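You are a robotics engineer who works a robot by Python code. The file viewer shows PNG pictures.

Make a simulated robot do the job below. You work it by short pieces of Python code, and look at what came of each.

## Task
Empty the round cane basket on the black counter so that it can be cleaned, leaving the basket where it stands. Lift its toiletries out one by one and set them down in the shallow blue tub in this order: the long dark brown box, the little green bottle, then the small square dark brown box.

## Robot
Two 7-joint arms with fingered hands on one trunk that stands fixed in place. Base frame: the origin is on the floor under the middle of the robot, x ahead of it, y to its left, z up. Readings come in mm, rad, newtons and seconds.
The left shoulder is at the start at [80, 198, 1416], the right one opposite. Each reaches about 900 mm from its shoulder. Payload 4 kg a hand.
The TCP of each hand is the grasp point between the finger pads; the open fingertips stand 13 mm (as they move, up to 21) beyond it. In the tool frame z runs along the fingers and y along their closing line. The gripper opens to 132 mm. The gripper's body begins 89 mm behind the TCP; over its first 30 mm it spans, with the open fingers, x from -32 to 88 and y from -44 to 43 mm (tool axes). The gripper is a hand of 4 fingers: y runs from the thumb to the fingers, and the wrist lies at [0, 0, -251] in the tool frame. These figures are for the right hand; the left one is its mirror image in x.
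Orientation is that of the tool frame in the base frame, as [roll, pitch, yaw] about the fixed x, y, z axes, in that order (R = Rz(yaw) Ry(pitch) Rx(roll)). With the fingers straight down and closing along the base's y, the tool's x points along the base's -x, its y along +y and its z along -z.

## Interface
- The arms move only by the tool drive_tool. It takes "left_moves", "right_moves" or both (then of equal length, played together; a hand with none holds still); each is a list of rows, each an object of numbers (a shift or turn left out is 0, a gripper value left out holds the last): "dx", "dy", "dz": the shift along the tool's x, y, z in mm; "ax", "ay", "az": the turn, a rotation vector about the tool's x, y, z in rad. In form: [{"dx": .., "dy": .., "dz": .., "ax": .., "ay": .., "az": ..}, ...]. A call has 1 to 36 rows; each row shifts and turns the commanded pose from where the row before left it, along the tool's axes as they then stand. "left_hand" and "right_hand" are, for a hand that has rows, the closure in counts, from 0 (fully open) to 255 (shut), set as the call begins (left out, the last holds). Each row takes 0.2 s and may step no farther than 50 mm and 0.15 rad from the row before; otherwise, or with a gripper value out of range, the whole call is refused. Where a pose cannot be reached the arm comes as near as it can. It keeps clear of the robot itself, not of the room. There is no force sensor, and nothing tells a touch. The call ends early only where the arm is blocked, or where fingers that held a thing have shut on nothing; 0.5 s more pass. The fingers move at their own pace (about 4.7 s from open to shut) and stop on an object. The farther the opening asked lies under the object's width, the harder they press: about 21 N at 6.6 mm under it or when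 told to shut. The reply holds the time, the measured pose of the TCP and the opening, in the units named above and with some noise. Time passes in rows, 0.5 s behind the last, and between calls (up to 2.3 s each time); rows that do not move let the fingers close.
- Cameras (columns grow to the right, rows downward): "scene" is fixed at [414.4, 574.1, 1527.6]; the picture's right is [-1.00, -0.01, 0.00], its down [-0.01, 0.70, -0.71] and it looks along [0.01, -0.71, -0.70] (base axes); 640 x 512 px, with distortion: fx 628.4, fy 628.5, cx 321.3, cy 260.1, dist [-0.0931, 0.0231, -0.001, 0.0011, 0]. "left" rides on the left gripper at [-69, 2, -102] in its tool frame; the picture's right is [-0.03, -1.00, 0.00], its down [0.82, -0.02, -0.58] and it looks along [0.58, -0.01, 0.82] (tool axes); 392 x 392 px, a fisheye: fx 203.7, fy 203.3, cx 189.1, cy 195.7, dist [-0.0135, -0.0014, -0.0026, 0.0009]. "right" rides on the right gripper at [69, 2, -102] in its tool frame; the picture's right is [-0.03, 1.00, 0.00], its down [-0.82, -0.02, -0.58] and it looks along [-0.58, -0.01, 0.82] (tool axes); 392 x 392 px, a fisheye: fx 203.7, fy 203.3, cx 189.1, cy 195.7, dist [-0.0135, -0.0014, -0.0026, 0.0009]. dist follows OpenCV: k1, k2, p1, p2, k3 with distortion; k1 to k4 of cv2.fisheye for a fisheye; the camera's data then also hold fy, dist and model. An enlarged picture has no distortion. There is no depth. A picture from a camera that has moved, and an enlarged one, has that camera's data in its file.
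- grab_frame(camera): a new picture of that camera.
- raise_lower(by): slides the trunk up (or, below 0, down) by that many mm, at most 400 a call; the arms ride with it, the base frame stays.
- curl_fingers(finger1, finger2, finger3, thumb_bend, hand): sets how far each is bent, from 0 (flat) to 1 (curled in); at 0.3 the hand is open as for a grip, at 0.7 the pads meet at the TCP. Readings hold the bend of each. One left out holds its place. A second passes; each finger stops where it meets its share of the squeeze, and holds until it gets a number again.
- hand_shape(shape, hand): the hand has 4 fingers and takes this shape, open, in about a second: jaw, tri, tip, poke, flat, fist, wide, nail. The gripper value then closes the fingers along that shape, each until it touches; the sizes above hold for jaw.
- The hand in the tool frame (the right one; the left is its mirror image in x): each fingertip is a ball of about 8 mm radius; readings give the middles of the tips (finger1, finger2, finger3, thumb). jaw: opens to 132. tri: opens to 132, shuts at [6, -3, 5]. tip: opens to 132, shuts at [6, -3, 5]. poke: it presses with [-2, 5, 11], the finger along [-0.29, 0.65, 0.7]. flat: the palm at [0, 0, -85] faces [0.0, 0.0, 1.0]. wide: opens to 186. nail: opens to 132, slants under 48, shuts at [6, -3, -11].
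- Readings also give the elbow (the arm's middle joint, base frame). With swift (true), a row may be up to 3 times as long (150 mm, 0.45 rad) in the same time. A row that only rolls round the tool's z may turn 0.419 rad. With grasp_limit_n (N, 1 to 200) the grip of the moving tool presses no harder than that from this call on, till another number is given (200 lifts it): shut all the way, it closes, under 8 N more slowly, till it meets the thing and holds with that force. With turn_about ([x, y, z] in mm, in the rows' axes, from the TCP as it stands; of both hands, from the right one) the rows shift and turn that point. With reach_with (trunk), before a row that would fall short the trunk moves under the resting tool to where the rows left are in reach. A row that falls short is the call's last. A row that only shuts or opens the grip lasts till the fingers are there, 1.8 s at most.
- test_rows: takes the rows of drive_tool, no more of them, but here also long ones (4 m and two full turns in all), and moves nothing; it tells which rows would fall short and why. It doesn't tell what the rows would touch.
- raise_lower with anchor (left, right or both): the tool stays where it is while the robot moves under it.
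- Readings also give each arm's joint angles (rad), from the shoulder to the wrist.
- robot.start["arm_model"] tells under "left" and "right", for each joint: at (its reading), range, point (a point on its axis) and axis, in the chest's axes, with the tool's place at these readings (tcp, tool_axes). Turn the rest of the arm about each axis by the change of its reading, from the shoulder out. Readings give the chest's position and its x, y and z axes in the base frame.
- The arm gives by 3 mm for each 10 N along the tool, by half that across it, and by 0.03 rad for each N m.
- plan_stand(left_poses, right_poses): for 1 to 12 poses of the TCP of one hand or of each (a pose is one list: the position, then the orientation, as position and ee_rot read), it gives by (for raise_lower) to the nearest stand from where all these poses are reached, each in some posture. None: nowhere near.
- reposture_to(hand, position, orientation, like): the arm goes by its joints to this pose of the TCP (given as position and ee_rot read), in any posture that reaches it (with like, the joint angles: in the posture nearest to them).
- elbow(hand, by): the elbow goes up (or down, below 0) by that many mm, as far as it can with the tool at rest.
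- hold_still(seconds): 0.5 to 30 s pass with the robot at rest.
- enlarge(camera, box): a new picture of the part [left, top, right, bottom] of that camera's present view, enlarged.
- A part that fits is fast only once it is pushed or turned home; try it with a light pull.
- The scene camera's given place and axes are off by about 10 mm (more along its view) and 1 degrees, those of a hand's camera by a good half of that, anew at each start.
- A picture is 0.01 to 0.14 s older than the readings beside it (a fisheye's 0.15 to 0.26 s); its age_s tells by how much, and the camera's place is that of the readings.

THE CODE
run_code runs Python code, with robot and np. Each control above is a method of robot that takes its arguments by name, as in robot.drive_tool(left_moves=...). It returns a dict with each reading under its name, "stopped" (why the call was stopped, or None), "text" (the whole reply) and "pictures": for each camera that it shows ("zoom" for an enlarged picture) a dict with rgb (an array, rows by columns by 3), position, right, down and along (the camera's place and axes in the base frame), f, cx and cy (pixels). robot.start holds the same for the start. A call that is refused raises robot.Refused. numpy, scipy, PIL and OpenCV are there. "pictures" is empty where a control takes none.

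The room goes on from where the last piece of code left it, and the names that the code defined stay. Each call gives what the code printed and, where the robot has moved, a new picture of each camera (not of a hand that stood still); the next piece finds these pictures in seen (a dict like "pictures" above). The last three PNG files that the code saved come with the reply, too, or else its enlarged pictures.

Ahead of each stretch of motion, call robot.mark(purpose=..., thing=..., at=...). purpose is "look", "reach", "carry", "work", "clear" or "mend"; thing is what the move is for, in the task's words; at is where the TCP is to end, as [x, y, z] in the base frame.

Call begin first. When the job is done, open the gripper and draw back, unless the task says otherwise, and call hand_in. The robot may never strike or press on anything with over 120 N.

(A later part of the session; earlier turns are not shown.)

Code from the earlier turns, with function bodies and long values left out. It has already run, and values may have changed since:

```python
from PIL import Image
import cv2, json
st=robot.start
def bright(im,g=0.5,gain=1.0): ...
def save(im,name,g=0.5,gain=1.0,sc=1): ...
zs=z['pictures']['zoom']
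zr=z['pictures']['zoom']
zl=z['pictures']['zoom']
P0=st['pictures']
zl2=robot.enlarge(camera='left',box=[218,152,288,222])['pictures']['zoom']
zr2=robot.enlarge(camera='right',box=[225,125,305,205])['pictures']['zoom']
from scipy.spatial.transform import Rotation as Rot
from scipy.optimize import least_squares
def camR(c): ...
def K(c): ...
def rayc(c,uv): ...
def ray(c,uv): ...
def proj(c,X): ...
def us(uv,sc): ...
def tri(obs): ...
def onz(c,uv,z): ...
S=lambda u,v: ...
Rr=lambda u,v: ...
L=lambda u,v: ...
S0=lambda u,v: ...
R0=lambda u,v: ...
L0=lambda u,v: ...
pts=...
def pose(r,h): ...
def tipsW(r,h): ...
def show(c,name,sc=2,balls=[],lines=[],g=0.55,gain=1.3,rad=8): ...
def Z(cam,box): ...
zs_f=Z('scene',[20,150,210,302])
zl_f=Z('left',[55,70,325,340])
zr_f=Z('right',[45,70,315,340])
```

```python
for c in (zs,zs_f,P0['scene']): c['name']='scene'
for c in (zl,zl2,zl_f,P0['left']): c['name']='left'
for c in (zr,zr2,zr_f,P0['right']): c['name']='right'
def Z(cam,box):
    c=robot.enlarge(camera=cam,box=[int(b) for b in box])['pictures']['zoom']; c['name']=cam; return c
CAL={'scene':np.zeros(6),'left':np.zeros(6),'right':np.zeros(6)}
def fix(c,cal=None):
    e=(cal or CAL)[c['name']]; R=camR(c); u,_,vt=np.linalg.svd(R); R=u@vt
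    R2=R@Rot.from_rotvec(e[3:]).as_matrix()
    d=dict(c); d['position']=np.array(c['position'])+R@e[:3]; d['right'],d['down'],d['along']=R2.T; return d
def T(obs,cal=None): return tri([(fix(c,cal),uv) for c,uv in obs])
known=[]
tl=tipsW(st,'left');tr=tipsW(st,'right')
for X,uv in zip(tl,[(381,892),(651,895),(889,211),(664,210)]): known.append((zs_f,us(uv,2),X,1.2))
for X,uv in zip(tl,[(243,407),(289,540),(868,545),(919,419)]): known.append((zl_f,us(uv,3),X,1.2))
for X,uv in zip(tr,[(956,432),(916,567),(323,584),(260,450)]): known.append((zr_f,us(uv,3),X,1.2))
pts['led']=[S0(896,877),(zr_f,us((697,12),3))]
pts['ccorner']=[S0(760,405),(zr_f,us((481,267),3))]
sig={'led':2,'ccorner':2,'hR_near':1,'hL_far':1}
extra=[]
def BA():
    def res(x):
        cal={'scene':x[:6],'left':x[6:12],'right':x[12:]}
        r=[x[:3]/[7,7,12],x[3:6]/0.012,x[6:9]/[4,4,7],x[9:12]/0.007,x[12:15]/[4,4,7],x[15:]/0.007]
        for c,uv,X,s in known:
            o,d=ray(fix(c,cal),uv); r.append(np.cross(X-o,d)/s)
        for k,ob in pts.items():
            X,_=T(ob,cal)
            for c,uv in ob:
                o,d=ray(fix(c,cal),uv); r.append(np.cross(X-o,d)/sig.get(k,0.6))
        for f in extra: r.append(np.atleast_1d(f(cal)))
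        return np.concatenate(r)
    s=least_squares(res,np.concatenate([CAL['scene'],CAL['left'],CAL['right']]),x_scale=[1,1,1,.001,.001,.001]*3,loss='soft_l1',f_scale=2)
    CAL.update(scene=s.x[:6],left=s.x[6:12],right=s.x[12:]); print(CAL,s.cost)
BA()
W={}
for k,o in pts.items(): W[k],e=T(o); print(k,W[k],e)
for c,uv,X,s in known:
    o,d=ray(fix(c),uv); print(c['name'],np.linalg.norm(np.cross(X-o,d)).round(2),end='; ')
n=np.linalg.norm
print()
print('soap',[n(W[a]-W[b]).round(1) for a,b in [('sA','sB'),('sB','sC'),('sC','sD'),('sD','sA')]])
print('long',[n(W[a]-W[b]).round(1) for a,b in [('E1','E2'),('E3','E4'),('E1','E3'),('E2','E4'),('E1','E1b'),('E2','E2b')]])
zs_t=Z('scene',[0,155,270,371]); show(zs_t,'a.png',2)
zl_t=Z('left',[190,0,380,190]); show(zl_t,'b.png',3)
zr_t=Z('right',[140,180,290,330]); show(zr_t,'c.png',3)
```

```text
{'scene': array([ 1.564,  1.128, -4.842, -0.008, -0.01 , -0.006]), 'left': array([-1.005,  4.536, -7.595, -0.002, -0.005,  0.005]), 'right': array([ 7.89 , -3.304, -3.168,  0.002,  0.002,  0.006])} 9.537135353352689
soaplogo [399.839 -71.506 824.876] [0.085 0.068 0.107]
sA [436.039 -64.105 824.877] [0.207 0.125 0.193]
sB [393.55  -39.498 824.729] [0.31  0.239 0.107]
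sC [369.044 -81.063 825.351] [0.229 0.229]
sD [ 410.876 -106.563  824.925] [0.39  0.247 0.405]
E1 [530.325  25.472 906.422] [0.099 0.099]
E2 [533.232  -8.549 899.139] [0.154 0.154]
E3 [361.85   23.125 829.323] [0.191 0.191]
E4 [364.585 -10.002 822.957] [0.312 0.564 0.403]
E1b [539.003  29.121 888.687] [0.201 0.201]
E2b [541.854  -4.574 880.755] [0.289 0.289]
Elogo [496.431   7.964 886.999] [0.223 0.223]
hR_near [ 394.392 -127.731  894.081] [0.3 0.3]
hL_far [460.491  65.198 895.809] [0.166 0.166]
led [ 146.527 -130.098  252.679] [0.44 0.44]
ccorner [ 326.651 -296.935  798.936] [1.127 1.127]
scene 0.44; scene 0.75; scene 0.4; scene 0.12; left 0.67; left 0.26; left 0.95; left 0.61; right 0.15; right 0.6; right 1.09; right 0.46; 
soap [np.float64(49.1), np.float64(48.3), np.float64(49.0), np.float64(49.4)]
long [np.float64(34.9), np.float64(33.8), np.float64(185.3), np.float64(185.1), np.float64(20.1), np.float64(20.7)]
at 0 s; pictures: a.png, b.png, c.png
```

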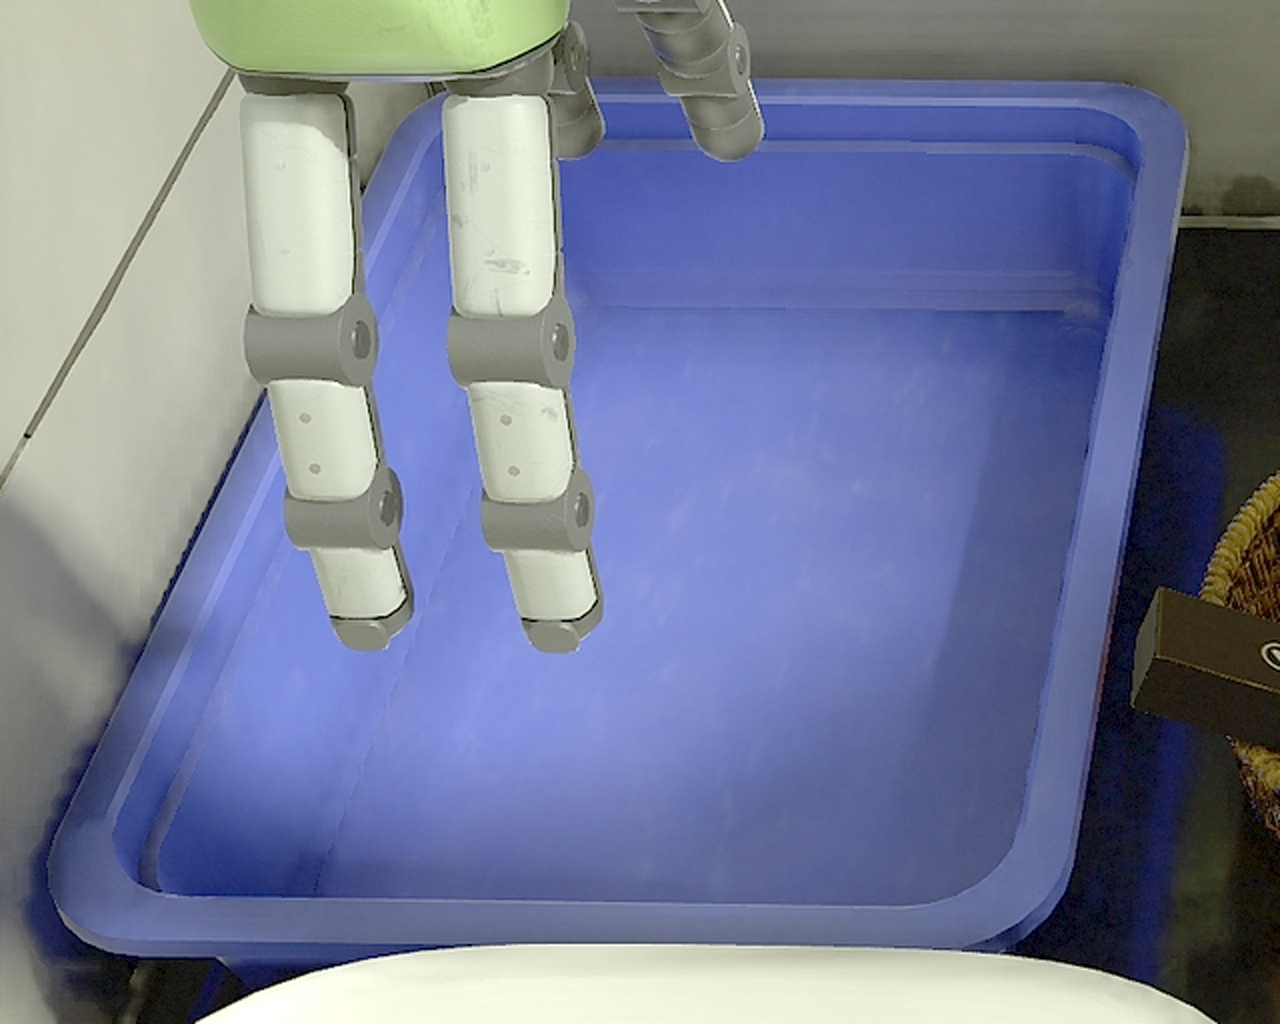

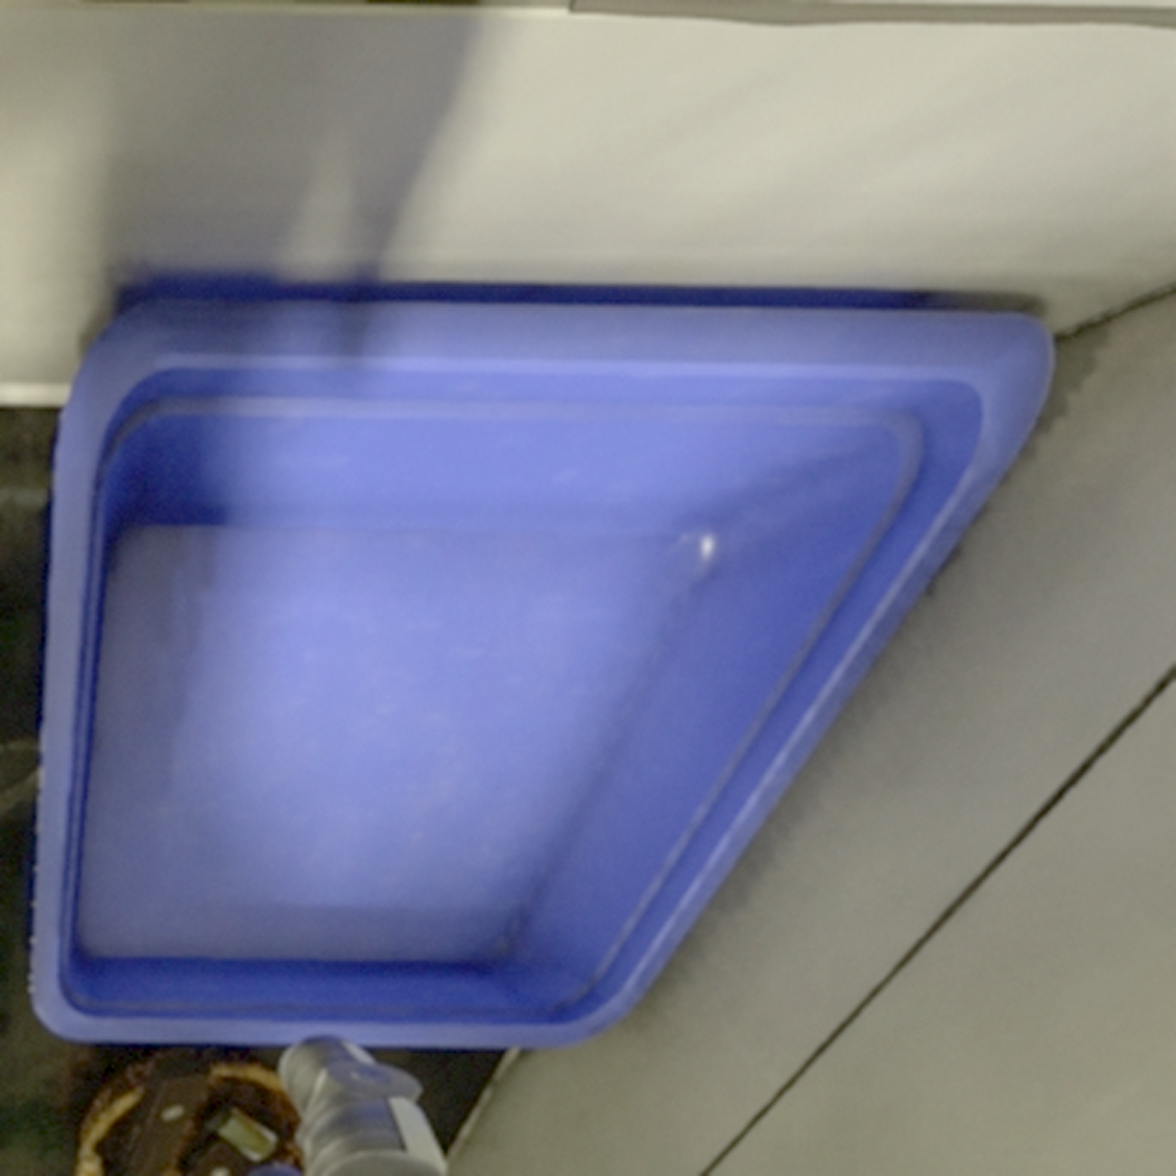

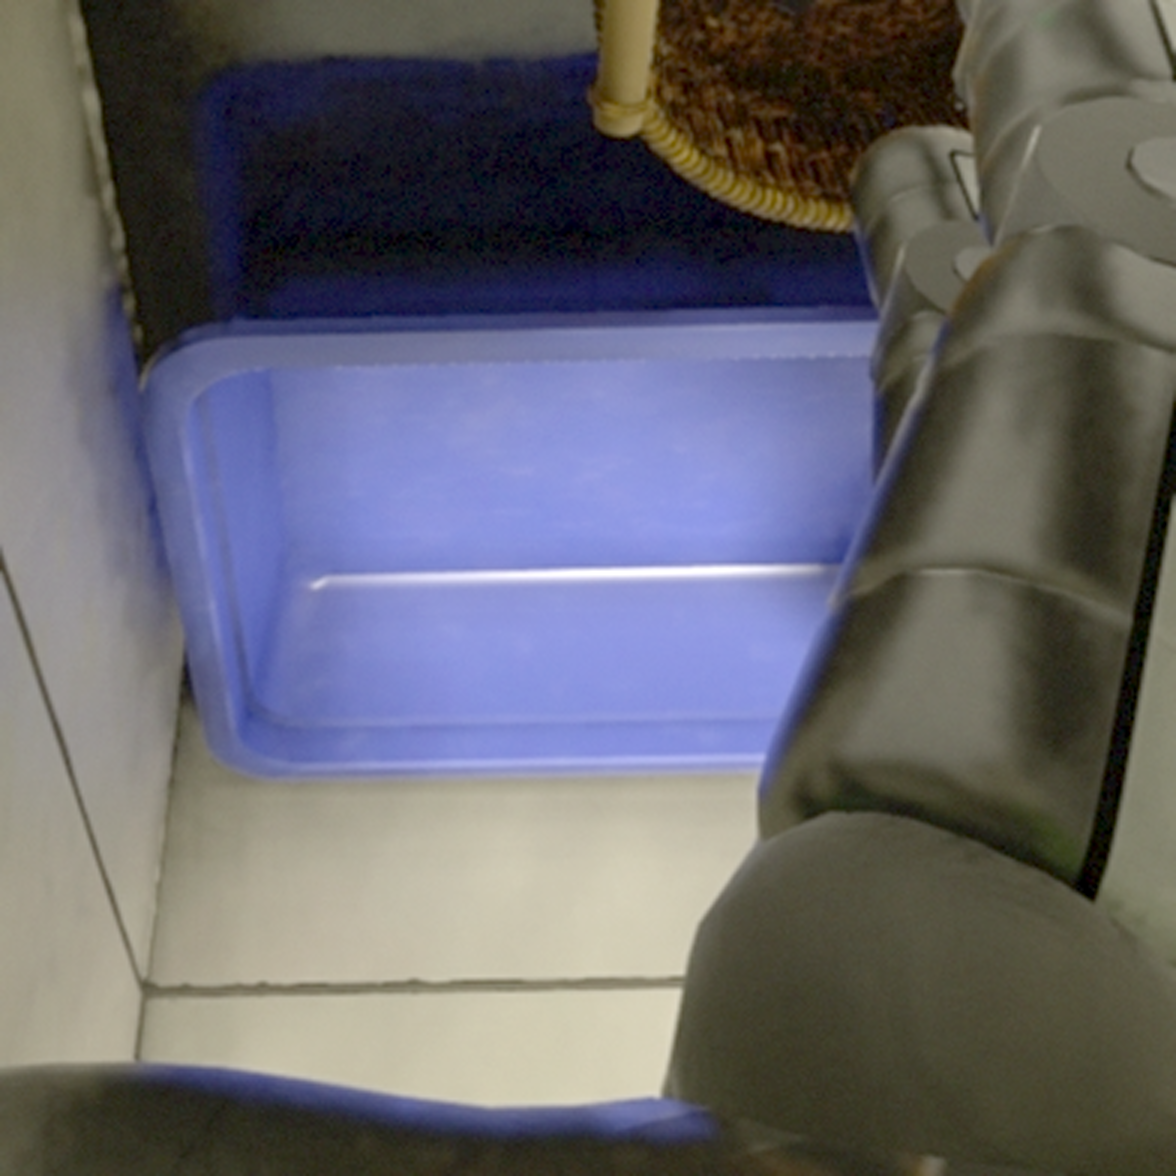

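```python
def plane(c,a,b,sc):
    c=fix(c);o,d1=ray(c,us(a,sc));_,d2=ray(c,us(b,sc));nn=np.cross(d1,d2);return o,nn/n(nn)
def hit(c,uv,sc,pl):
    o,d=ray(fix(c),us(uv,sc));return o+d*((pl[0]-o)@pl[1])/(d@pl[1])
print('near inner rim')
pl=plane(zr_t,(300,367),(860,357),3)
for uv in [(130,1019),(520,1023)]: print(hit(zl_t,uv,3,pl))
for uv in [(1130,230),(1025,800)]: print(hit(zs_t,uv,2,pl))
print('far inner rim')
pl=plane(zl_t,(200,367),(920,379),3)
for uv in [(130,785),(275,465)]: print(hit(zs_t,uv,2,pl))
for uv in [(300,761),(750,755)]: print(hit(zr_t,uv,3,pl))
print('far floor edge')
pl=plane(zl_t,(160,525),(620,533),3)
for uv in [(316,890),(405,660),(470,500)]: print(hit(zs_t,uv,2,pl))
print('+y inner rim')
pl=plane(zl_t,(99,470),(58,970),3)
for uv in [(200,896),(880,905)]: print(hit(zs_t,uv,2,pl))
for z in (800,805):
  print('floor',z,[onz(fix(zs_t),us(uv,2),z) for uv in [(620,308),(1060,311)]],[onz(fix(zl_t),us(uv,3),z) for uv in [(100,957),(470,960)]])
print('-y rim',[onz(fix(zs_t),us(uv,2),900) for uv in [(620,104),(1060,106)]])
# basket rim fit
rim=[S(660,190),S(400,255),S(260,375),S(232,440),S(300,705),S(450,790),S(660,820),S(860,780),S(1010,675),S(1075,520),S(1040,370),S(900,243),
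Rr(130,510),Rr(240,340),Rr(430,185),Rr(700,55),Rr(960,28),Rr(1150,65),Rr(200,1125),
L(120,460),L(280,300),L(800,135),L(1050,200),L(150,1030),L(400,1140),L(700,1135),L(900,1070)]
def rr(x):
    return [n(onz(fix(c),uv,x[2])[:2]-x[:2])-x[3] for c,uv in rim]
s=least_squares(rr,[420,-30,870,95]);print('rim',s.x,np.round(s.fun,1)); RIM=s.x
print('basket centre',[onz(fix(zr2),us((566,551),3),z) for z in (800,805,810)])
print('soap bottom B',T([S(790,628),L(553,674)]),T([S(618,548),L(752,472)]))
# bottle: silhouette lines
sil=[plane(zs,(517,475),(628,356),2),plane(zl2,(860,360),(1062,499),3),plane(zl2,(757,483),(955,619),3),plane(zr2,(185,718),(320,790),3)]
for p in sil: print(p)
def br(x):
    a=np.array([x[0],-60,x[1]]);b=np.array([x[2],-110,x[3]])
    return [abs((q-o)@nn)-x[4] for q in(a,b) for o,nn in sil]
s=least_squares(br,[455,818,425,818,12]);print(s.x,s.fun);BX=s.x
a=np.array([BX[0],-60,BX[1]]);b=np.array([BX[2],-110,BX[3]]);ub=(a-b)/n(a-b);print(ub,np.degrees(np.arctan2(ub[1],ub[0])))
def onaxis(c,uv):
    o,d=ray(fix(c),uv);t=np.linalg.lstsq(np.c_[ub,-d],o-a,rcond=None)[0];return a+ub*t[0],n(a+ub*t[0]-o-d*t[1])
print('cap end',onaxis(*L(727,365)),'bottom',onaxis(*L(1015,562)),onaxis(*S(665,385)),'neck',onaxis(*L(795,412)))
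```

```text
near inner rim
[566.401  50.959 886.785]
[ 567.511 -211.466  883.768]
[ 564.857 -189.918  886.383]
[565.173  64.429 888.023]
far inner rim
[826.814  58.597 881.35 ]
[827.849 -73.626 881.266]
[ 827.941 -238.865  884.357]
[825.468 -33.453 886.786]
far floor edge
[808.457  29.177 792.877]
[809.319 -69.471 791.911]
[ 811.118 -151.633  786.973]
+y inner rim
[790.832 100.284 884.735]
[600.327 101.18  886.781]
floor 800 [array([ 775.381, -243.044,  800.   ]), array([ 606.472, -244.459,  800.   ])] [array([584.675,  60.148, 800.   ]), array([ 587.748, -226.153,  800.   ])]
floor 805 [array([ 772.898, -237.419,  805.   ]), array([ 605.146, -238.825,  805.   ])] [array([585.853,  61.046, 805.   ]), array([ 588.89 , -222.038,  805.   ])]
-y rim [array([ 752.25 , -240.173,  900.   ]), array([ 594.626, -241.877,  900.   ])]
rim [427.22  -31.595 864.079  96.415] [ 0.  -1.4  0.1 -0.2  2.2  0.3 -1.3 -1.  -0.7 -0.8  0.6  1.7 -0.2  1.1  0.2  0.7 -0.3 -0.5  1.   1.3  0.8 -0.8 -2.4  1.  -0.7 -0.7  0.1]
basket centre [array([428.237, -31.172, 800.   ]), array([425.948, -33.378, 805.   ]), array([423.658, -35.584, 810.   ])]
soap bottom B (array([394.235, -38.832, 806.668]), array([0.267, 0.267])) (array([435.627, -64.663, 805.22 ]), array([0.332, 0.332]))
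(array([ 412.794,  578.318, 1530.205]), array([-0.74 ,  0.47 , -0.481]))
(array([ 689.463,  140.117, 1245.02 ]), array([-0.834,  0.52 ,  0.183]))
(array([ 689.463,  140.117, 1245.02 ]), array([-0.818,  0.528,  0.229]))
(array([ 259.576, -193.697, 1168.378]), array([ 0.819, -0.484,  0.307]))
[455.319 814.807 424.06  815.895  12.801] [-0.006 -0.299 -0.274  0.036 -0.873 -0.02   0.314  1.122]
[ 0.53   0.848 -0.018] 57.9874572256132
cap end (array([460.676, -51.43 , 814.621]), np.float64(0.17215076454097045)) bottom (array([ 424.604, -109.13 ,  815.876]), np.float64(0.13349301217257342)) (array([ 424.972, -108.541,  815.863]), np.float64(0.3647747385671504)) neck (array([452.393, -64.679, 814.909]), np.float64(0.10017630543245513))
at 0 s; pictures: none, as the robot has not moved
```

```python
def unit(v): v=np.array(v,float); return v/n(v)
la=unit(W['E1']-W['E3']+W['E2']-W['E4']); lw=W['E1']-W['E2']+W['E3']-W['E4']+W['E1b']-W['E2b']; lw=unit(lw-la*(lw@la)); ln=np.cross(la,lw)
ltop=(W['E1']+W['E2']+W['E3']+W['E4'])/4; lc=ltop-10*ln
print(la,lw,ln,lc)
Rg1=np.c_[-la,lw,-ln]
Rdown=np.diag([-1.,1,-1])
def Ryaw(d): return Rot.from_euler('z',d,degrees=True).as_matrix()@Rdown
def P6(p,R): return [float(v) for v in list(p)+list(Rot.from_matrix(R).as_euler('xyz'))]
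g1=lc-8*la+12*ln
for name,ps in {'g1':[P6(g1,Rg1)],'bottle':[P6([464,-46,829],Ryaw(58))],'soap':[P6([402,-72,828],Ryaw(60))],
 'p x690':[P6([690,-170,824],Ryaw(0))],'p 660':[P6([660,-120,824],Ryaw(90))],'p 640':[P6([640,-100,824],Ryaw(90))],'p 630,0':[P6([630,0,824],Ryaw(60))],'p 630,-180':[P6([630,-180,824],Ryaw(60))]}.items():
    r=robot.plan_stand(right_poses=ps); print(name,r['text'])
pl_,Rl=pose(st,'left')
for uv in [(652,517),(684,755)]:
    X=hit(zs_f,uv,2,(np.array([591.,0,0]),np.array([1.,0,0]))); print('joint',(X-pl_)@Rl)
print('basin rim', )
pl=plane(zl_f,(578,150),(577,350),3)
for uv in [(520,945),(900,950)]: print(hit(zs_t,uv,2,pl))
print('wall',[hit(zr_f,uv,3,(np.array([0,-300.,0]),np.array([0,1.,0]))) for uv in [(340,305),(0,490),(580,170),(548,935)]])
```

```text
[0.91  0.01  0.414] [-0.102  0.975  0.2  ] [-0.401 -0.224  0.888] [451.511   9.75  855.579]
g1 by: 0.0
bottle by: -100.0
soap by: 0.0
p x690 by: -300.0
p 660 by: -300.0
p 640 by: -300.0
p 630,0 by: -300.0
p 630,-180 by: -300.0
joint [ 29.464  64.063 -53.765]
joint [ 29.392  76.109 -23.552]
basin rim
[680.533 142.356 922.707]
[582.328 141.581 922.126]
wall [array([ 305.947, -300.   ,  967.396]), array([ 304.489, -300.   , 1089.856]), array([ 310.292, -300.   ,  135.596]), array([ 838.134, -300.   ,  968.592])]
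at 0 s; pictures: scene
```

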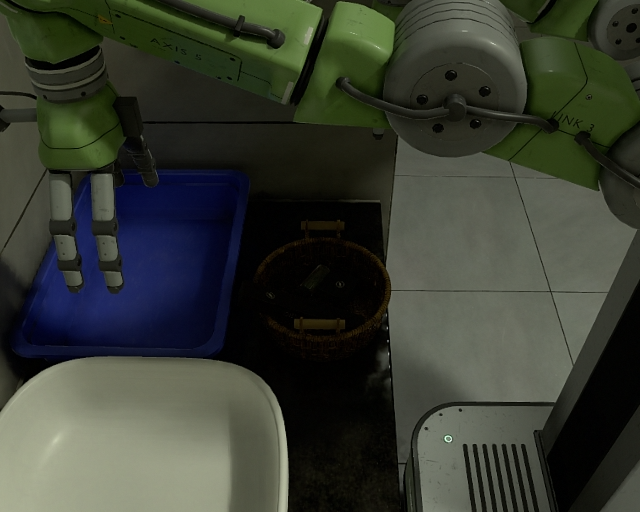

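```python
AM=st['arm_model']; CH0=np.array(st['chest position']); CHR=np.array(st['chest axes']).T
def rodr(a,t):
    Kx=np.array([[0,-a[2],a[1]],[a[2],0,-a[0]],[-a[1],a[0],0]]);return np.eye(3)+np.sin(t)*Kx+(1-np.cos(t))*Kx@Kx
def fk(h,q,dz=0):
    m=AM[h];R=np.eye(3);t=np.zeros(3);P=[]
    for i in range(7):
        p=np.array(m['point'][i]);P.append(R@p+t)
        Ri=rodr(unit(m['axis'][i]),q[i]-m['at'][i]); t=R@(p-Ri@p)+t; R=R@Ri
    c=CH0+[0,0,dz]
    return c+CHR@(R@np.array(m['tcp'])+t),CHR@R@np.array(m['tool_axes']).T,c+np.array(P)@CHR.T
def ik(h,p,R,q0,dz=0):
    lo,hi=np.array(AM[h]['range']).T;q0=np.clip(q0,lo+1e-3,hi-1e-3)
    def f(q):
        pp,RR,_=fk(h,q,dz);return np.r_[pp-p,300*Rot.from_matrix(RR@R.T).as_rotvec(),0.7*(q-q0)]
    s=least_squares(f,q0,bounds=(lo,hi),max_nfev=60);return s.x,n(s.fun[:6])
q0=np.array(st['right_joint angles']);ql0=np.array(st['left_joint angles'])
print(fk('right',q0)); print(fk('left',ql0))
tg={'g1':(g1,Rg1),'lift':(np.array([450,0,960.]),Rdown),'bottle':([464,-46,829],Ryaw(58)),'soap':([402,-72,828],Ryaw(60)),'soapup':([410,-72,950],Ryaw(60)),
 'p690':([685,-150,824],Ryaw(0)),'p660':([660,-100,824],Ryaw(90)),'p630,0':([630,0,824],Ryaw(60)),'p630,-170':([630,-170,824],Ryaw(60))}
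for dz in (-150,-200,-250,-300):
    print(dz);q=q0
    for k,(p,R) in tg.items():
        q,e=ik('right',np.array(p,float),R,q,dz);print('  ',k,q,round(e,1),fk('right',q,dz)[2][3].round())
    q,e=ik('left',pl_,Rl,ql0,dz);print('   left',q,e,fk('left',q,dz)[2][2:5].round().tolist())
```

```text
(array([ 330.602, -203.193, 1066.561]), array([[-1.   ,  0.   ,  0.001],
       [ 0.   ,  1.   ,  0.001],
       [-0.001,  0.001, -1.   ]]), array([[  81.201, -197.62 , 1516.007],
       [  81.201, -197.7  , 1415.906],
       [ -66.874, -194.265, 1336.746],
       [  44.398, -196.856, 1206.05 ],
       [ 147.532, -199.173, 1220.202],
       [ 330.466, -203.419, 1317.863],
       [ 330.581, -203.356, 1247.862]]))
(array([ 618.972,  137.89 , 1135.917]), array([[-1.   , -0.001, -0.   ],
       [-0.001,  1.   , -0.001],
       [ 0.   , -0.001, -1.   ]]), array([[  81.201,  197.38 , 1515.986],
       [  81.201,  197.4  , 1415.985],
       [ 158.254,  188.905, 1267.005],
       [ 322.149,  170.831, 1315.157],
       [ 425.545,  159.39 , 1315.265],
       [ 619.039,  137.994, 1387.218],
       [ 619.025,  137.965, 1317.218]]))
-150
   g1 [-0.523 -0.597  1.011  1.601  2.543  1.863  1.441] 0.0 [  86. -195.  988.]
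   lift [-0.492 -0.26   1.658  0.626  1.964  2.732  0.885] 0.0 [ 194. -137. 1110.]
   bottle [-0.377 -0.362  1.436  0.68   2.375  2.184  0.169] 0.0 [ 179. -159. 1060.]
   soap [-0.373 -0.721  1.562  0.927  2.359  2.209  0.115] 0.0 [ 117. -184. 1055.]
   soapup [-0.365 -0.618  1.658  1.043  1.845  2.862 -0.408] 10.8 [ 143. -174. 1075.]
   p690 [-0.079  0.947  0.156  0.426  2.555  1.852  1.063] 0.0 [ 383. -174. 1124.]
   p660 [-0.167  0.739  0.534  0.248  2.56   1.84  -0.414] 0.0 [ 361. -150. 1127.]
   p630,0 [-0.346  0.703  0.508  0.357  2.528  1.906  0.256] 0.0 [ 343. -103. 1112.]
   p630,-170 [-0.05   0.447  0.78   0.408  2.478  2.003 -0.089] 0.0 [ 324. -185. 1092.]
   left [-0.108  0.849  1.195  0.035  1.845  2.862 -2.761] 9.966465245507342 [[207.0, 184.0, 1155.0], [339.0, 169.0, 1264.0], [441.0, 158.0, 1280.0]]
-200
   g1 [-0.523 -0.554  1.061  1.663  2.424  2.089  1.321] 0.0 [ 103. -185.  944.]
   lift [-0.492 -0.147  1.658  0.577  1.845  2.862  0.766] 24.4 [ 209. -129. 1076.]
   bottle [-0.377 -0.359  1.525  0.701  2.246  2.379  0.041] 0.0 [ 183. -157. 1026.]
   soap [-0.373 -0.733  1.658  0.962  2.22   2.416 -0.024] 0.0 [ 122. -182. 1019.]
   soapup [-0.365 -0.621  1.658  1.126  1.845  2.862 -0.408] 47.8 [ 142. -174. 1025.]
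   p690 [-0.079  0.881  0.299  0.498  2.443  2.068  0.951] 0.0 [ 379. -174. 1078.]
   p660 [-0.167  0.7    0.649  0.304  2.463  2.032 -0.511] 0.0 [ 357. -151. 1086.]
   p630,0 [-0.346  0.675  0.604  0.422  2.422  2.104  0.15 ] 0.0 [ 341. -104. 1071.]
   p630,-170 [-0.05   0.44   0.864  0.453  2.372  2.189 -0.196] 0.0 [ 324. -185. 1054.]
   left [-0.108  1.015  1.073  0.035  1.845  2.862 -2.761] 33.37670392580642 [[223.0, 182.0, 1127.0], [351.0, 168.0, 1242.0], [452.0, 157.0, 1262.0]]
-250
   g1 [-0.523 -0.481  1.112  1.697  2.261  2.349  1.157] 0.0 [ 125. -172.  903.]
   lift [-0.492  0.144  1.658  0.264  1.845  2.862  0.766] 53.8 [ 239. -113. 1073.]
   bottle [-0.377 -0.342  1.658  0.636  2.118  2.55  -0.088] 0.0 [ 188. -155. 1000.]
   soap [-0.373 -0.665  1.658  1.052  1.904  2.799 -0.341] 0.0 [ 134. -177.  972.]
   soapup [-0.365 -0.618  1.658  1.205  1.845  2.862 -0.408] 83.9 [ 143. -174.  975.]
   p690 [-0.079  0.883  0.368  0.551  2.325  2.264  0.833] 0.0 [ 381. -174. 1041.]
   p660 [-0.167  0.71   0.734  0.317  2.367  2.197 -0.607] 0.0 [ 358. -151. 1053.]
   p630,0 [-0.346  0.689  0.675  0.449  2.312  2.283  0.04 ] 0.0 [ 343. -103. 1037.]
   p630,-170 [-0.05   0.463  0.946  0.446  2.262  2.358 -0.306] 0.0 [ 327. -185. 1024.]
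   left [-0.108  1.84   0.108  0.035  1.845  2.862 -2.761] 44.50013360874975 [[242.0, 180.0, 1211.0], [384.0, 164.0, 1306.0], [487.0, 153.0, 1312.0]]
-300
   g1 [-0.523 -0.396  1.188  1.683  2.021  2.659  0.917] 0.0 [ 151. -158.  869.]
   lift [-0.492  0.382  1.658  0.035  1.845  2.862  0.766] 71.3 [ 254. -105. 1068.]
   bottle [-0.377 -0.259  1.658  0.672  1.845  2.862 -0.361] 7.5 [ 201. -150.  960.]
   soap [-0.373 -0.667  1.658  1.141  1.845  2.862 -0.4  ] 33.4 [ 134. -177.  922.]
   soapup [-0.365 -0.599  1.658  1.269  1.845  2.862 -0.408] 119.0 [ 146. -173.  926.]
   p690 [-0.079  0.926  0.396  0.586  2.19   2.456  0.698] 0.0 [ 386. -174. 1009.]
   p660 [-0.167  0.755  0.794  0.301  2.269  2.348 -0.706] 0.0 [ 361. -150. 1026.]
   p630,0 [-0.346  0.735  0.723  0.45   2.189  2.458 -0.083] 0.0 [ 348. -102. 1008.]
   p630,-170 [-0.05   0.515  1.021  0.401  2.145  2.516 -0.423] 0.0 [ 333. -185. 1000.]
   left [-0.108  2.164 -0.218  0.035  1.922  2.779 -2.684] 26.99265858237849 [[220.0, 182.0, 1210.0], [362.0, 167.0, 1305.0], [465.0, 156.0, 1311.0]]
at 0 s; pictures: none, as the robot has not moved
```

```python
from scipy.spatial.transform import Slerp
def rows_from(p,R,path):
    rows=[]
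    for p2,R2 in path:
        d=R.T@(np.array(p2,float)-p);a=Rot.from_matrix(R.T@R2).as_rotvec()
        rows.append(dict(dx=float(d[0]),dy=float(d[1]),dz=float(d[2]),ax=float(a[0]),ay=float(a[1]),az=float(a[2])));p=np.array(p2,float);R=R2
    return rows
pr,Rr0=pose(st,'right')
seq=[(g1+110*ln,Rg1),(g1,Rg1),([455,-10,945],Ryaw(0)),([650,-100,945],Ryaw(80)),([660,-100,824],Ryaw(90)),([650,-100,930],Ryaw(90)),
([464,-46,940],Ryaw(58)),([464,-46,829],Ryaw(58)),([470,-40,935],Ryaw(58)),([630,0,930],Ryaw(58)),([630,0,826],Ryaw(58)),([630,0,930],Ryaw(58)),([410,-65,930],Ryaw(60)),([402,-72,828],Ryaw(60)),([410,-65,930],Ryaw(60)),([685,-150,824],Ryaw(0)),([695,-150,824],Ryaw(0))]
for dz in (100,120):
    r=robot.test_rows(right_moves=rows_from(pr,Rr0,[(np.array(p)+[0,0,dz],R) for p,R in seq]));print(dz,r['text'])
    print(ik('left',pl_,Rl,ql0,-dz))
```

```text
100 right hand would fall short: row 16, 17 (row 16: the arm is stretched; short by 5.0 mm and 0.017 rad; the last pose is in reach with the trunk moved by -50.0 mm; with reach_with the robot looks for a place from which the rows are in reach)
right fingertips at the last pose, as now bent (base frame): [[676.0, -76.0, 919.0], [712.0, -76.0, 919.0], [712.0, -224.0, 920.0], [676.0, -224.0, 920.0]]
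(array([-0.108,  0.722,  1.252,  0.035,  1.994,  2.698, -2.611]), np.float64(0.0024022019313174083))
120 right hand would fall short: row 17 (row 17: the arm is stretched; short by 6.0 mm and 0.0 rad; the last pose is in reach with the trunk moved by -50.0 mm; with reach_with the robot looks for a place from which the rows are in reach)
right fingertips at the last pose, as now bent (base frame): [[676.0, -76.0, 939.0], [712.0, -76.0, 939.0], [712.0, -224.0, 940.0], [676.0, -224.0, 940.0]]
(array([-0.108,  0.776,  1.231,  0.035,  1.903,  2.799, -2.702]), np.float64(0.004460484117324974))
at 0 s; pictures: scene
```

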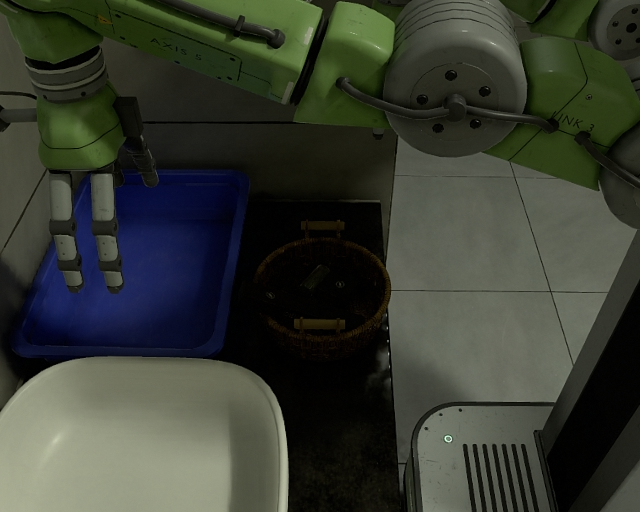

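```python
def spath(wps,N,blend=35,rw=150):
    """smooth path through waypoints (p,R), corners rounded, eased in time"""
    Pn=[np.array(w[0],float) for w in wps];Rs=Rot.from_matrix([w[1] for w in wps])
    d=[max(n(Pn[i+1]-Pn[i]),rw*(Rs[i].inv()*Rs[i+1]).magnitude(),1e-3) for i in range(len(Pn)-1)]
    s=np.r_[0,np.cumsum(d)]
    V=np.c_[np.array(Pn),(Rs[0].inv()*Rs).as_rotvec()]
    lin=lambda x:np.array([np.interp(x,s,V[:,k]) for k in range(6)])
    def f(x):
        for i in range(1,len(s)-1):
            b=min(blend,d[i-1]/2,d[i]/2)
            if abs(x-s[i])<b:
                t=(x-s[i]+b)/(2*b);return (1-t)**2*lin(s[i]-b)+2*t*(1-t)*V[i]+t*t*lin(s[i]+b)
        return lin(x)
    out=[]
    for k in range(1,N+1):
        t=k/N;v=f(s[-1]*(3*t*t-2*t**3));out.append((v[:3],(Rs[0]*Rot.from_rotvec(v[3:])).as_matrix()))
    return out
last=st
def rep(r):
    global last;last=r
    print('stopped',r['stopped'],'t',r['clock'])
    for k in ['right_position','right_ee_rot','right_width','right_bend','right_fingertips','right_joint angles','left_position','chest position']: print(' ',k,r.get(k))
def go(wps,N,blend=35,test=False,**kw):
    p,R=pose(last,'right');rows=rows_from(p,R,spath([(p,R)]+wps,N,blend))
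    if test: print(robot.test_rows(right_moves=rows)['text']);return
    r=robot.drive_tool(right_moves=rows,**kw);rep(r);return r
pre1=g1+90*ln
robot.mark(purpose='reach',thing='long dark brown box',at=[float(v) for v in g1])
r=go([(pre1+[0,0,110],Rg1)],12,right_hand=156)
print(r['text'])
if r['stopped'] is None:
    r=robot.raise_lower(by=-110,anchor='left');rep(r);print(r['text'])
print(P6(pre1,Rg1))
```

```text
stopped None t 3.5
  right_position [402.6, -13.7, 1052.9]
  right_ee_rot [2.92, 0.422, -3.128]
  right_width 51.5
  right_bend [0.54, 0.54, 0.54, 0.54]
  right_fingertips [[18.2, 33.6, 4.7], [-17.5, 33.8, 4.4], [-18.3, -34.7, 5.4], [18.1, -34.3, 4.9]]
  right_joint angles [-0.525, -0.518, 0.773, 1.993, 2.351, 2.213, 1.246]
  left_position [620.6, 138.8, 1134.7]
  chest position [2.6, 0.1, 1413.6]
clock: 3.5
left_position: [620.6, 138.8, 1134.7]
left_ee_rot: [-3.142, -0.003, 3.14]
left_width: 131.8
left_shape: jaw
left_bend: [0.3, 0.3, 0.3, 0.3]
left_fingertips: [[-18.1, 74.6, 5.0], [17.6, 73.9, 4.5], [18.0, -73.4, 5.1], [-18.5, -73.2, 5.0]]
left_joint angles: [-0.11, 0.487, 1.166, 0.276, 2.161, 2.496, -2.442]
left_elbow: [321.3, 170.4, 1317.6]
right_position: [402.6, -13.7, 1052.9]
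right_ee_rot: [2.92, 0.422, -3.128]
right_width: 51.5
right_shape: jaw
right_bend: [0.54, 0.54, 0.54, 0.54]
right_fingertips: [[18.2, 33.6, 4.7], [-17.5, 33.8, 4.4], [-18.3, -34.7, 5.4], [18.1, -34.3, 4.9]]
right_joint angles: [-0.525, -0.518, 0.773, 1.993, 2.351, 2.213, 1.246]
right_elbow: [75.2, -201.2, 1115.1]
right joints allow a turn about the tool's z of: [1.92, -4.538]
trunk travel left (down, up): [-825.0, 15.0]
chest position: [2.6, 0.1, 1413.6]
chest axes: [[1.0, 0.0, -0.0022], [0.0, 1.0, 0.0], [0.0022, 0.0, 1.0]]
stopped None t 5.8
  right_position [402.4, -13.4, 943.5]
  right_ee_rot [2.92, 0.422, -3.126]
  right_width 51.5
  right_bend [0.54, 0.54, 0.54, 0.54]
  right_fingertips [[18.2, 33.6, 4.7], [-17.5, 33.8, 4.4], [-18.3, -34.7, 5.4], [18.1, -34.3, 4.9]]
  right_joint angles [-0.525, -0.457, 0.665, 2.051, 2.34, 2.231, 1.236]
  left_position [621.4, 138.2, 1134.9]
  chest position [2.3, -0.0, 1308.5]
clock: 5.8
left_position: [621.4, 138.2, 1134.9]
left_ee_rot: [-3.142, -0.003, 3.14]
left_width: 131.8
left_shape: jaw
left_bend: [0.3, 0.3, 0.3, 0.3]
left_fingertips: [[-18.1, 74.6, 5.0], [17.6, 73.9, 4.5], [18.0, -73.4, 5.1], [-18.5, -73.2, 5.0]]
left_joint angles: [-0.11, 0.731, 1.248, 0.052, 1.941, 2.758, -2.662]
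left_elbow: [331.8, 170.8, 1281.7]
right_position: [402.4, -13.4, 943.5]
right_ee_rot: [2.92, 0.422, -3.126]
right_width: 51.5
right_shape: jaw
right_bend: [0.54, 0.54, 0.54, 0.54]
right_fingertips: [[18.2, 33.6, 4.7], [-17.5, 33.8, 4.4], [-18.3, -34.7, 5.4], [18.1, -34.3, 4.9]]
right_joint angles: [-0.525, -0.457, 0.665, 2.051, 2.34, 2.231, 1.236]
right_elbow: [76.7, -200.9, 1003.8]
trunk travel left (down, up): [-715.0, 125.0]
chest position: [2.3, -0.0, 1308.5]
chest axes: [[1.0, 0.0, -0.0022], [0.0, 1.0, 0.0], [0.0022, 0.0, 1.0]]
[403.2959506933332, -13.167123055591624, 942.8603641620026, 2.920457403764958, 0.42671089857835165, -3.130320907340595]
at 6 s; pictures: scene, right
```

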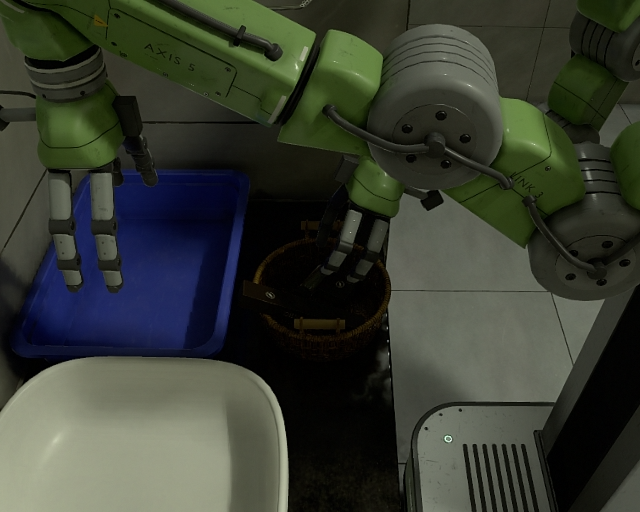

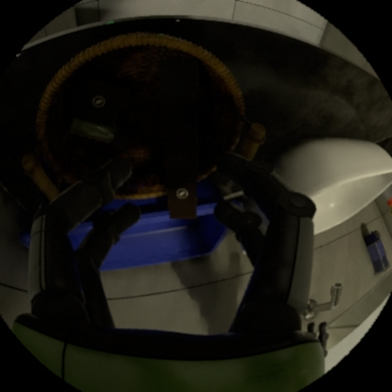

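```python
r1=last
def boxlines(c,R,h):
    L_=[]
    for z in(-1,1): L_.append([c+R@(np.array([x,y,z])*h) for x,y in[(-1,-1),(1,-1),(1,1),(-1,1),(-1,-1)]])
    for x,y in[(-1,-1),(1,-1),(1,1),(-1,1)]: L_.append([c+R@(np.array([x,y,z])*h) for z in(-1,1)])
    return L_
LB=boxlines(lc,np.c_[la,lw,ln],np.array([92.6,17.2,10.2]))
SB=[[W[k] for k in['sA','sB','sC','sD','sA']]]
s1=Z('scene',[240,170,450,338]);show(fix(s1),'a.png',2,tipsW(last,'right'),LB+SB)
h1=Z('right',[45,60,325,340]);show(fix(h1),'b.png',3,tipsW(last,'right'),LB+SB)
l1=Z('left',[215,150,345,280]);show(fix(l1),'c.png',3,tipsW(last,'right'),LB+SB)
```

```text
at 6 s; pictures: a.png, b.png, c.png
```

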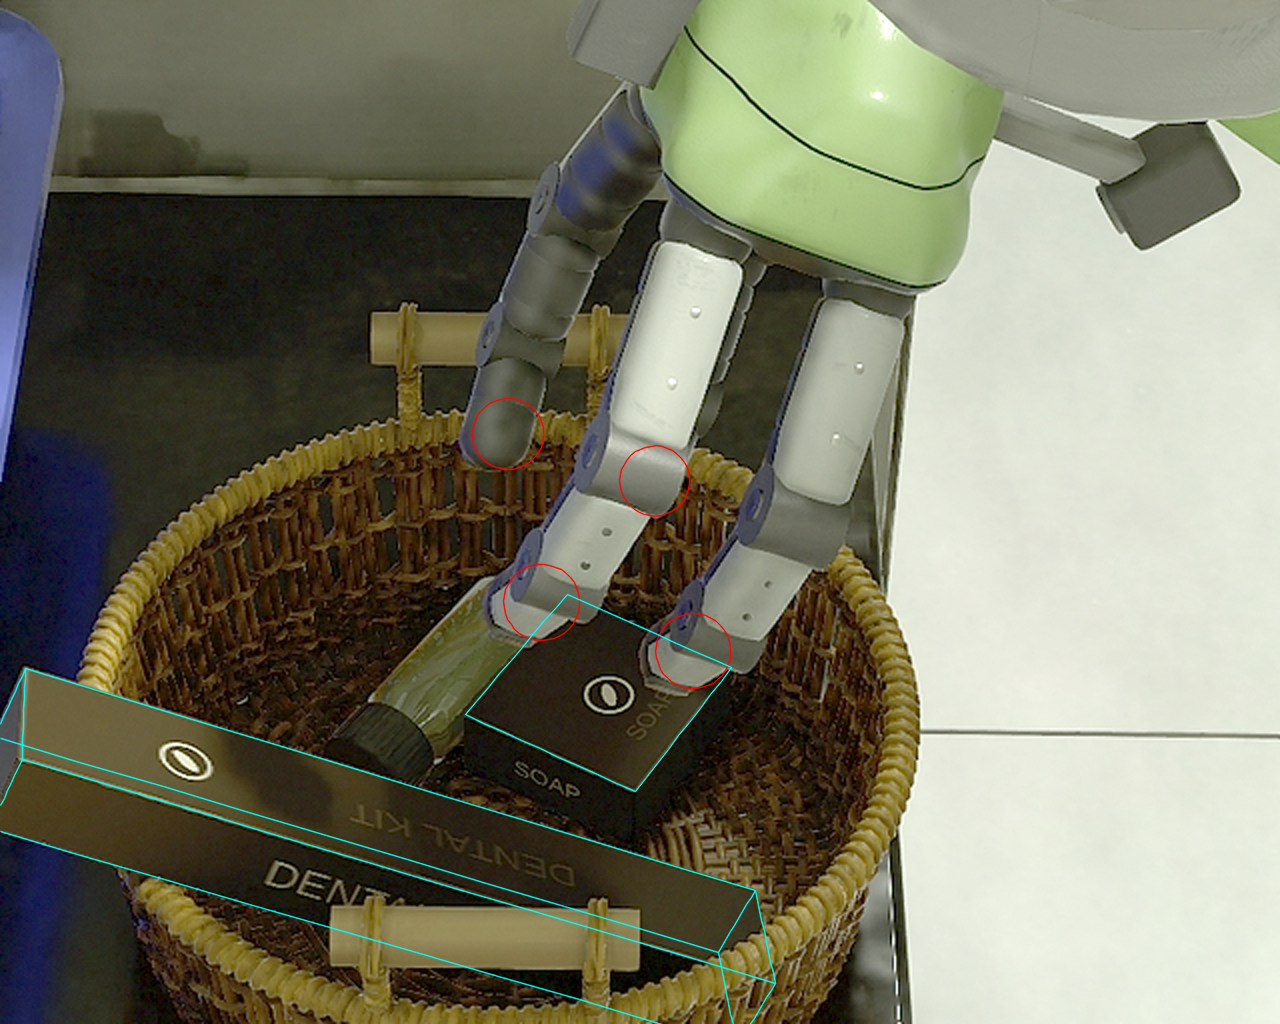

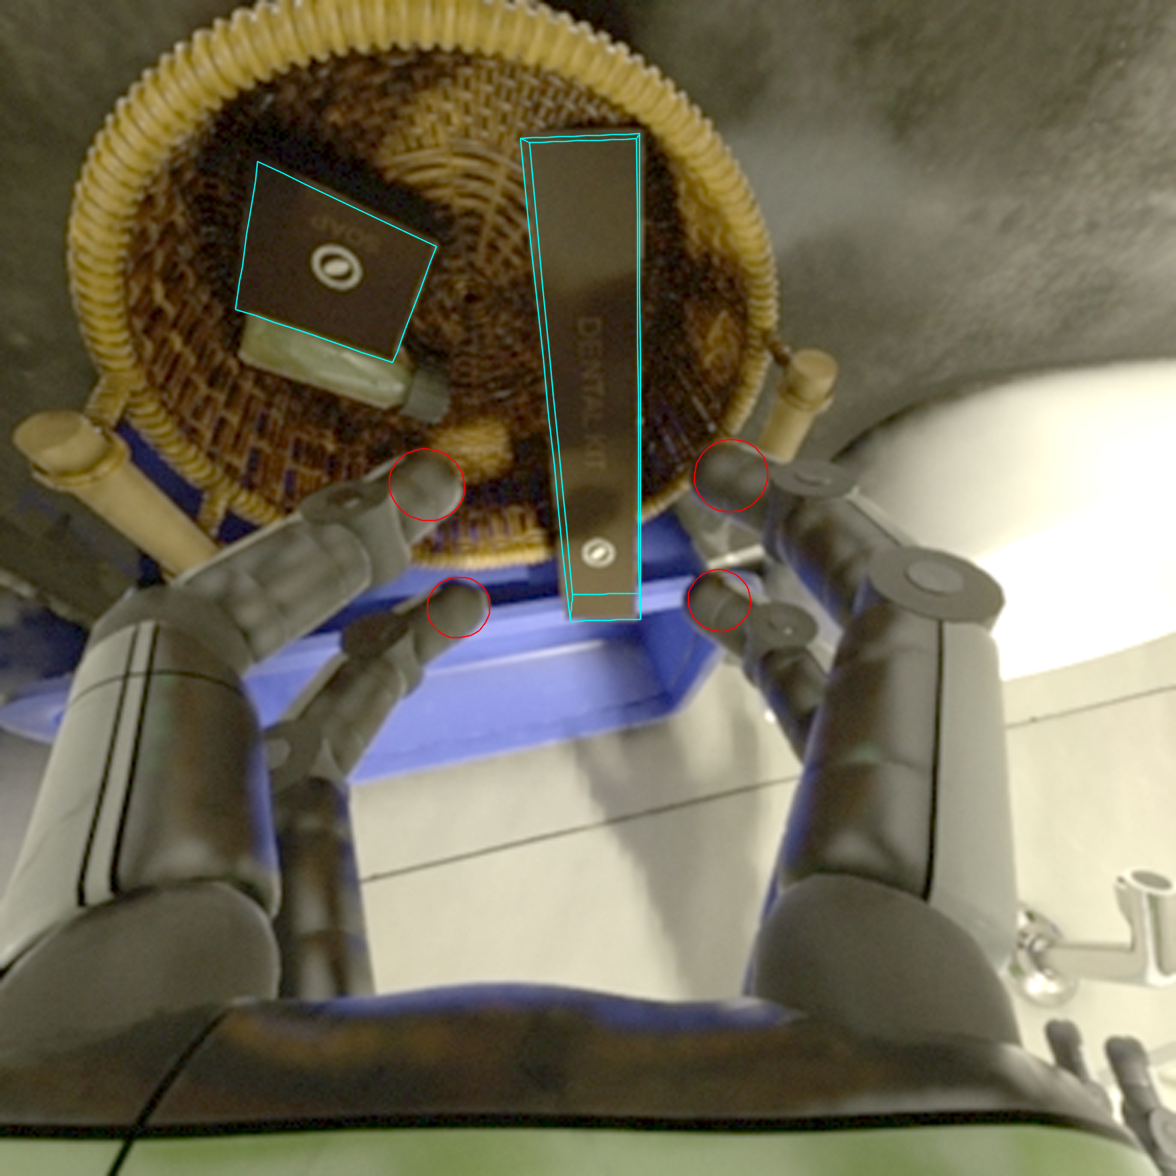

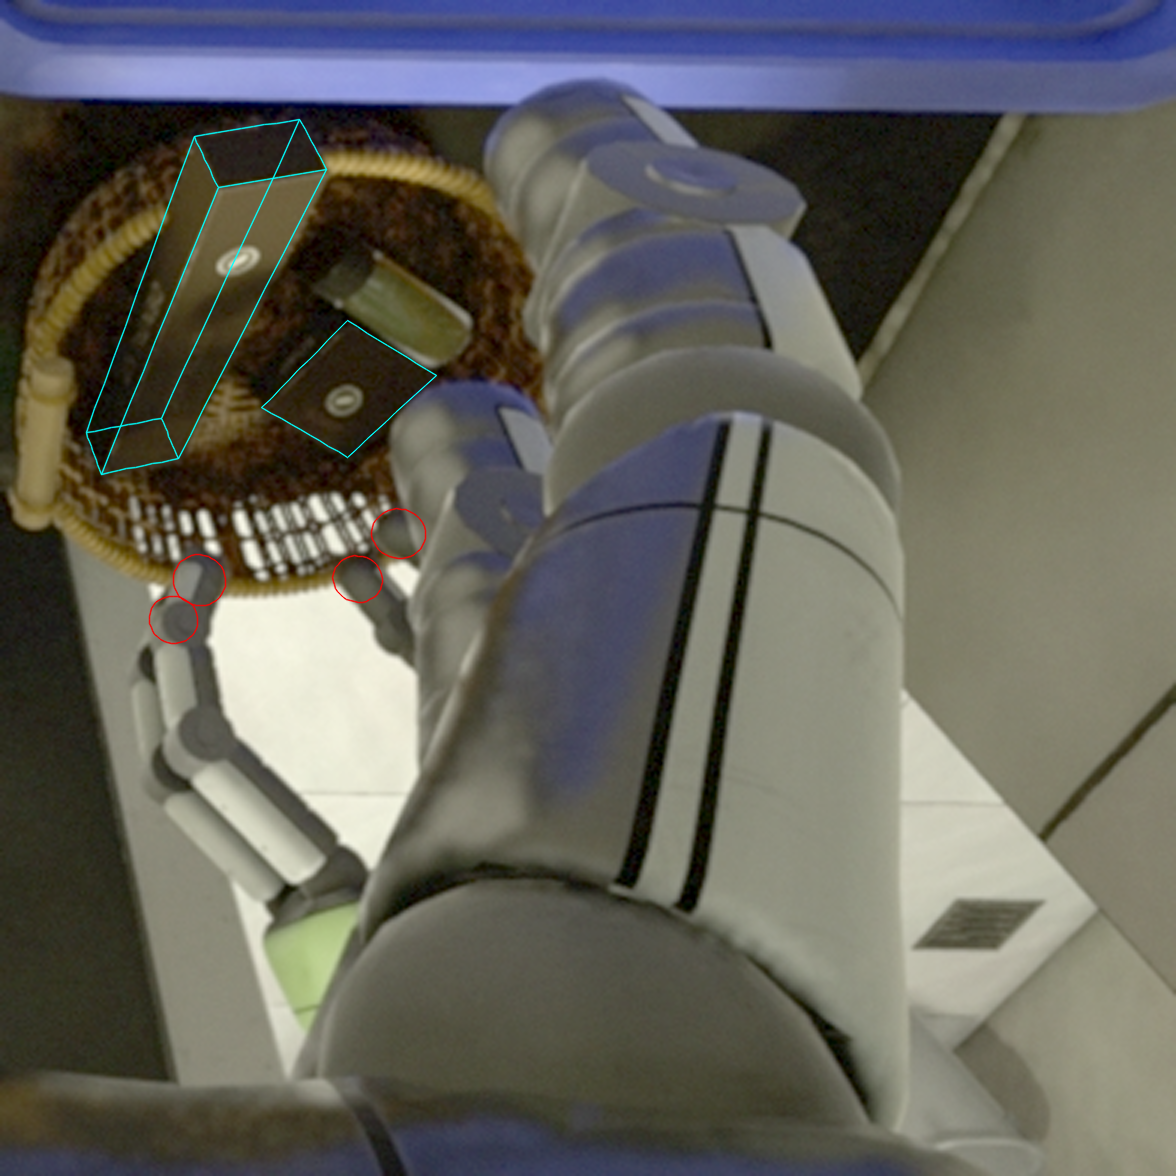

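```python
pts['soaplogo'].append((h1,us((336,266),3)));pts['Elogo'].append((h1,us((598,552),3)))
pts['hR_near'].append((h1,us((48,432),3)))
pts['hL_near']=[S(801,730),(h1,us((815,364),3))];sig['hL_near']=1
pts['hole']=[Rr(566,551),(h1,us((470,298),3))]
tr1=tipsW(r1,'right')
for X,uv in zip(tr1,[(728,478),(716,603),(455,606),(427,487)]): known.append((h1,us(uv,3),X,1.0))
known.append((s1,us((499,433),2),tr1[2],0.8));known.append((l1,us((357,580),3),tr1[3],1.0))
BA()
for k,o in pts.items(): W[k],e=T(o); print(k,W[k],e)
p,R=pose(r1,'right')
def intool(c,uv,sc,x,r=None):
    p,R=pose(r or last,'right');return (hit(c,uv,sc,(p+R[:,0]*x,R[:,0]))-p)@R
print('f1 PIP',intool(h1,(935,573),3,29),intool(s1,(756,503),2,7),'DIP',intool(h1,(812,478),3,28),intool(s1,(685,625),2,8))
print('f2 PIP',(T([(s1,us((592,452),2)),(l1,us((205,735),3))])[0]-p)@R,'DIP',intool(h1,(788,625),3,-8))
print('f3',intool(h1,(278,750),3,-7),intool(h1,(372,632),3,-8))
for uv in [(1143,249),(1240,195),(1097,195),(1205,123)]: print('cam',intool(s1,uv,2,0),(hit(s1,uv,2,(p+R[:,1]*12,R[:,1]))-p)@R)
```

```text
{'scene': array([ 3.147,  1.058, -7.997, -0.008, -0.01 , -0.006]), 'left': array([-0.754,  4.318, -7.571, -0.003, -0.006,  0.006]), 'right': array([ 8.433, -3.356, -3.144,  0.004,  0.001,  0.003])} 12.628317931715134
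soaplogo [398.726 -71.665 824.109] [0.056 0.14  0.067 0.219]
sA [435.042 -64.286 824.145] [0.244 0.19  0.31 ]
sB [392.445 -39.671 823.953] [0.201 0.183 0.055]
sC [367.749 -81.484 824.397] [0.176 0.176]
sD [ 409.874 -106.751  824.353] [0.517 0.318 0.521]
E1 [529.686  25.226 905.606] [0.095 0.095]
E2 [532.605  -8.837 898.396] [0.159 0.159]
E3 [360.712  23.008 828.437] [0.161 0.161]
E4 [363.385 -10.148 822.101] [0.168 0.517 0.445]
E1b [538.39   28.903 887.824] [0.172 0.172]
E2b [541.25   -4.828 879.972] [0.312 0.312]
Elogo [495.532   7.2   885.53 ] [0.238 0.451 0.265]
hR_near [ 393.222 -127.948  894.533] [0.71  0.239 0.546]
hL_far [459.527  65.036 894.803] [0.186 0.186]
led [ 143.833 -131.761  247.304] [0.229 0.229]
ccorner [ 325.657 -297.136  798.977] [0.824 0.824]
hL_near [393.04   64.421 894.753] [0.192 0.192]
hole [426.573 -31.943 800.857] [0.226 0.226]
f1 PIP [ 29.     51.156 -46.261] [  7.     55.366 -45.795] DIP [ 28.     44.173 -15.889] [  8.     50.933 -10.998]
f2 PIP [-28.944  54.238 -45.079] DIP [ -8.     45.536 -15.479]
f3 [ -7.    -51.651 -45.581] [ -8.    -46.912 -14.56 ]
cam [  -0.     164.484 -170.357] [  73.981   12.    -108.313]
cam [   0.     184.414 -192.372] [  86.912   12.    -126.909]
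cam [   0.     138.815 -166.234] [  58.691   12.    -116.074]
cam [  -0.     160.787 -192.774] [  71.688   12.    -138.89 ]
at 6 s; pictures: none, as the robot has not moved
```

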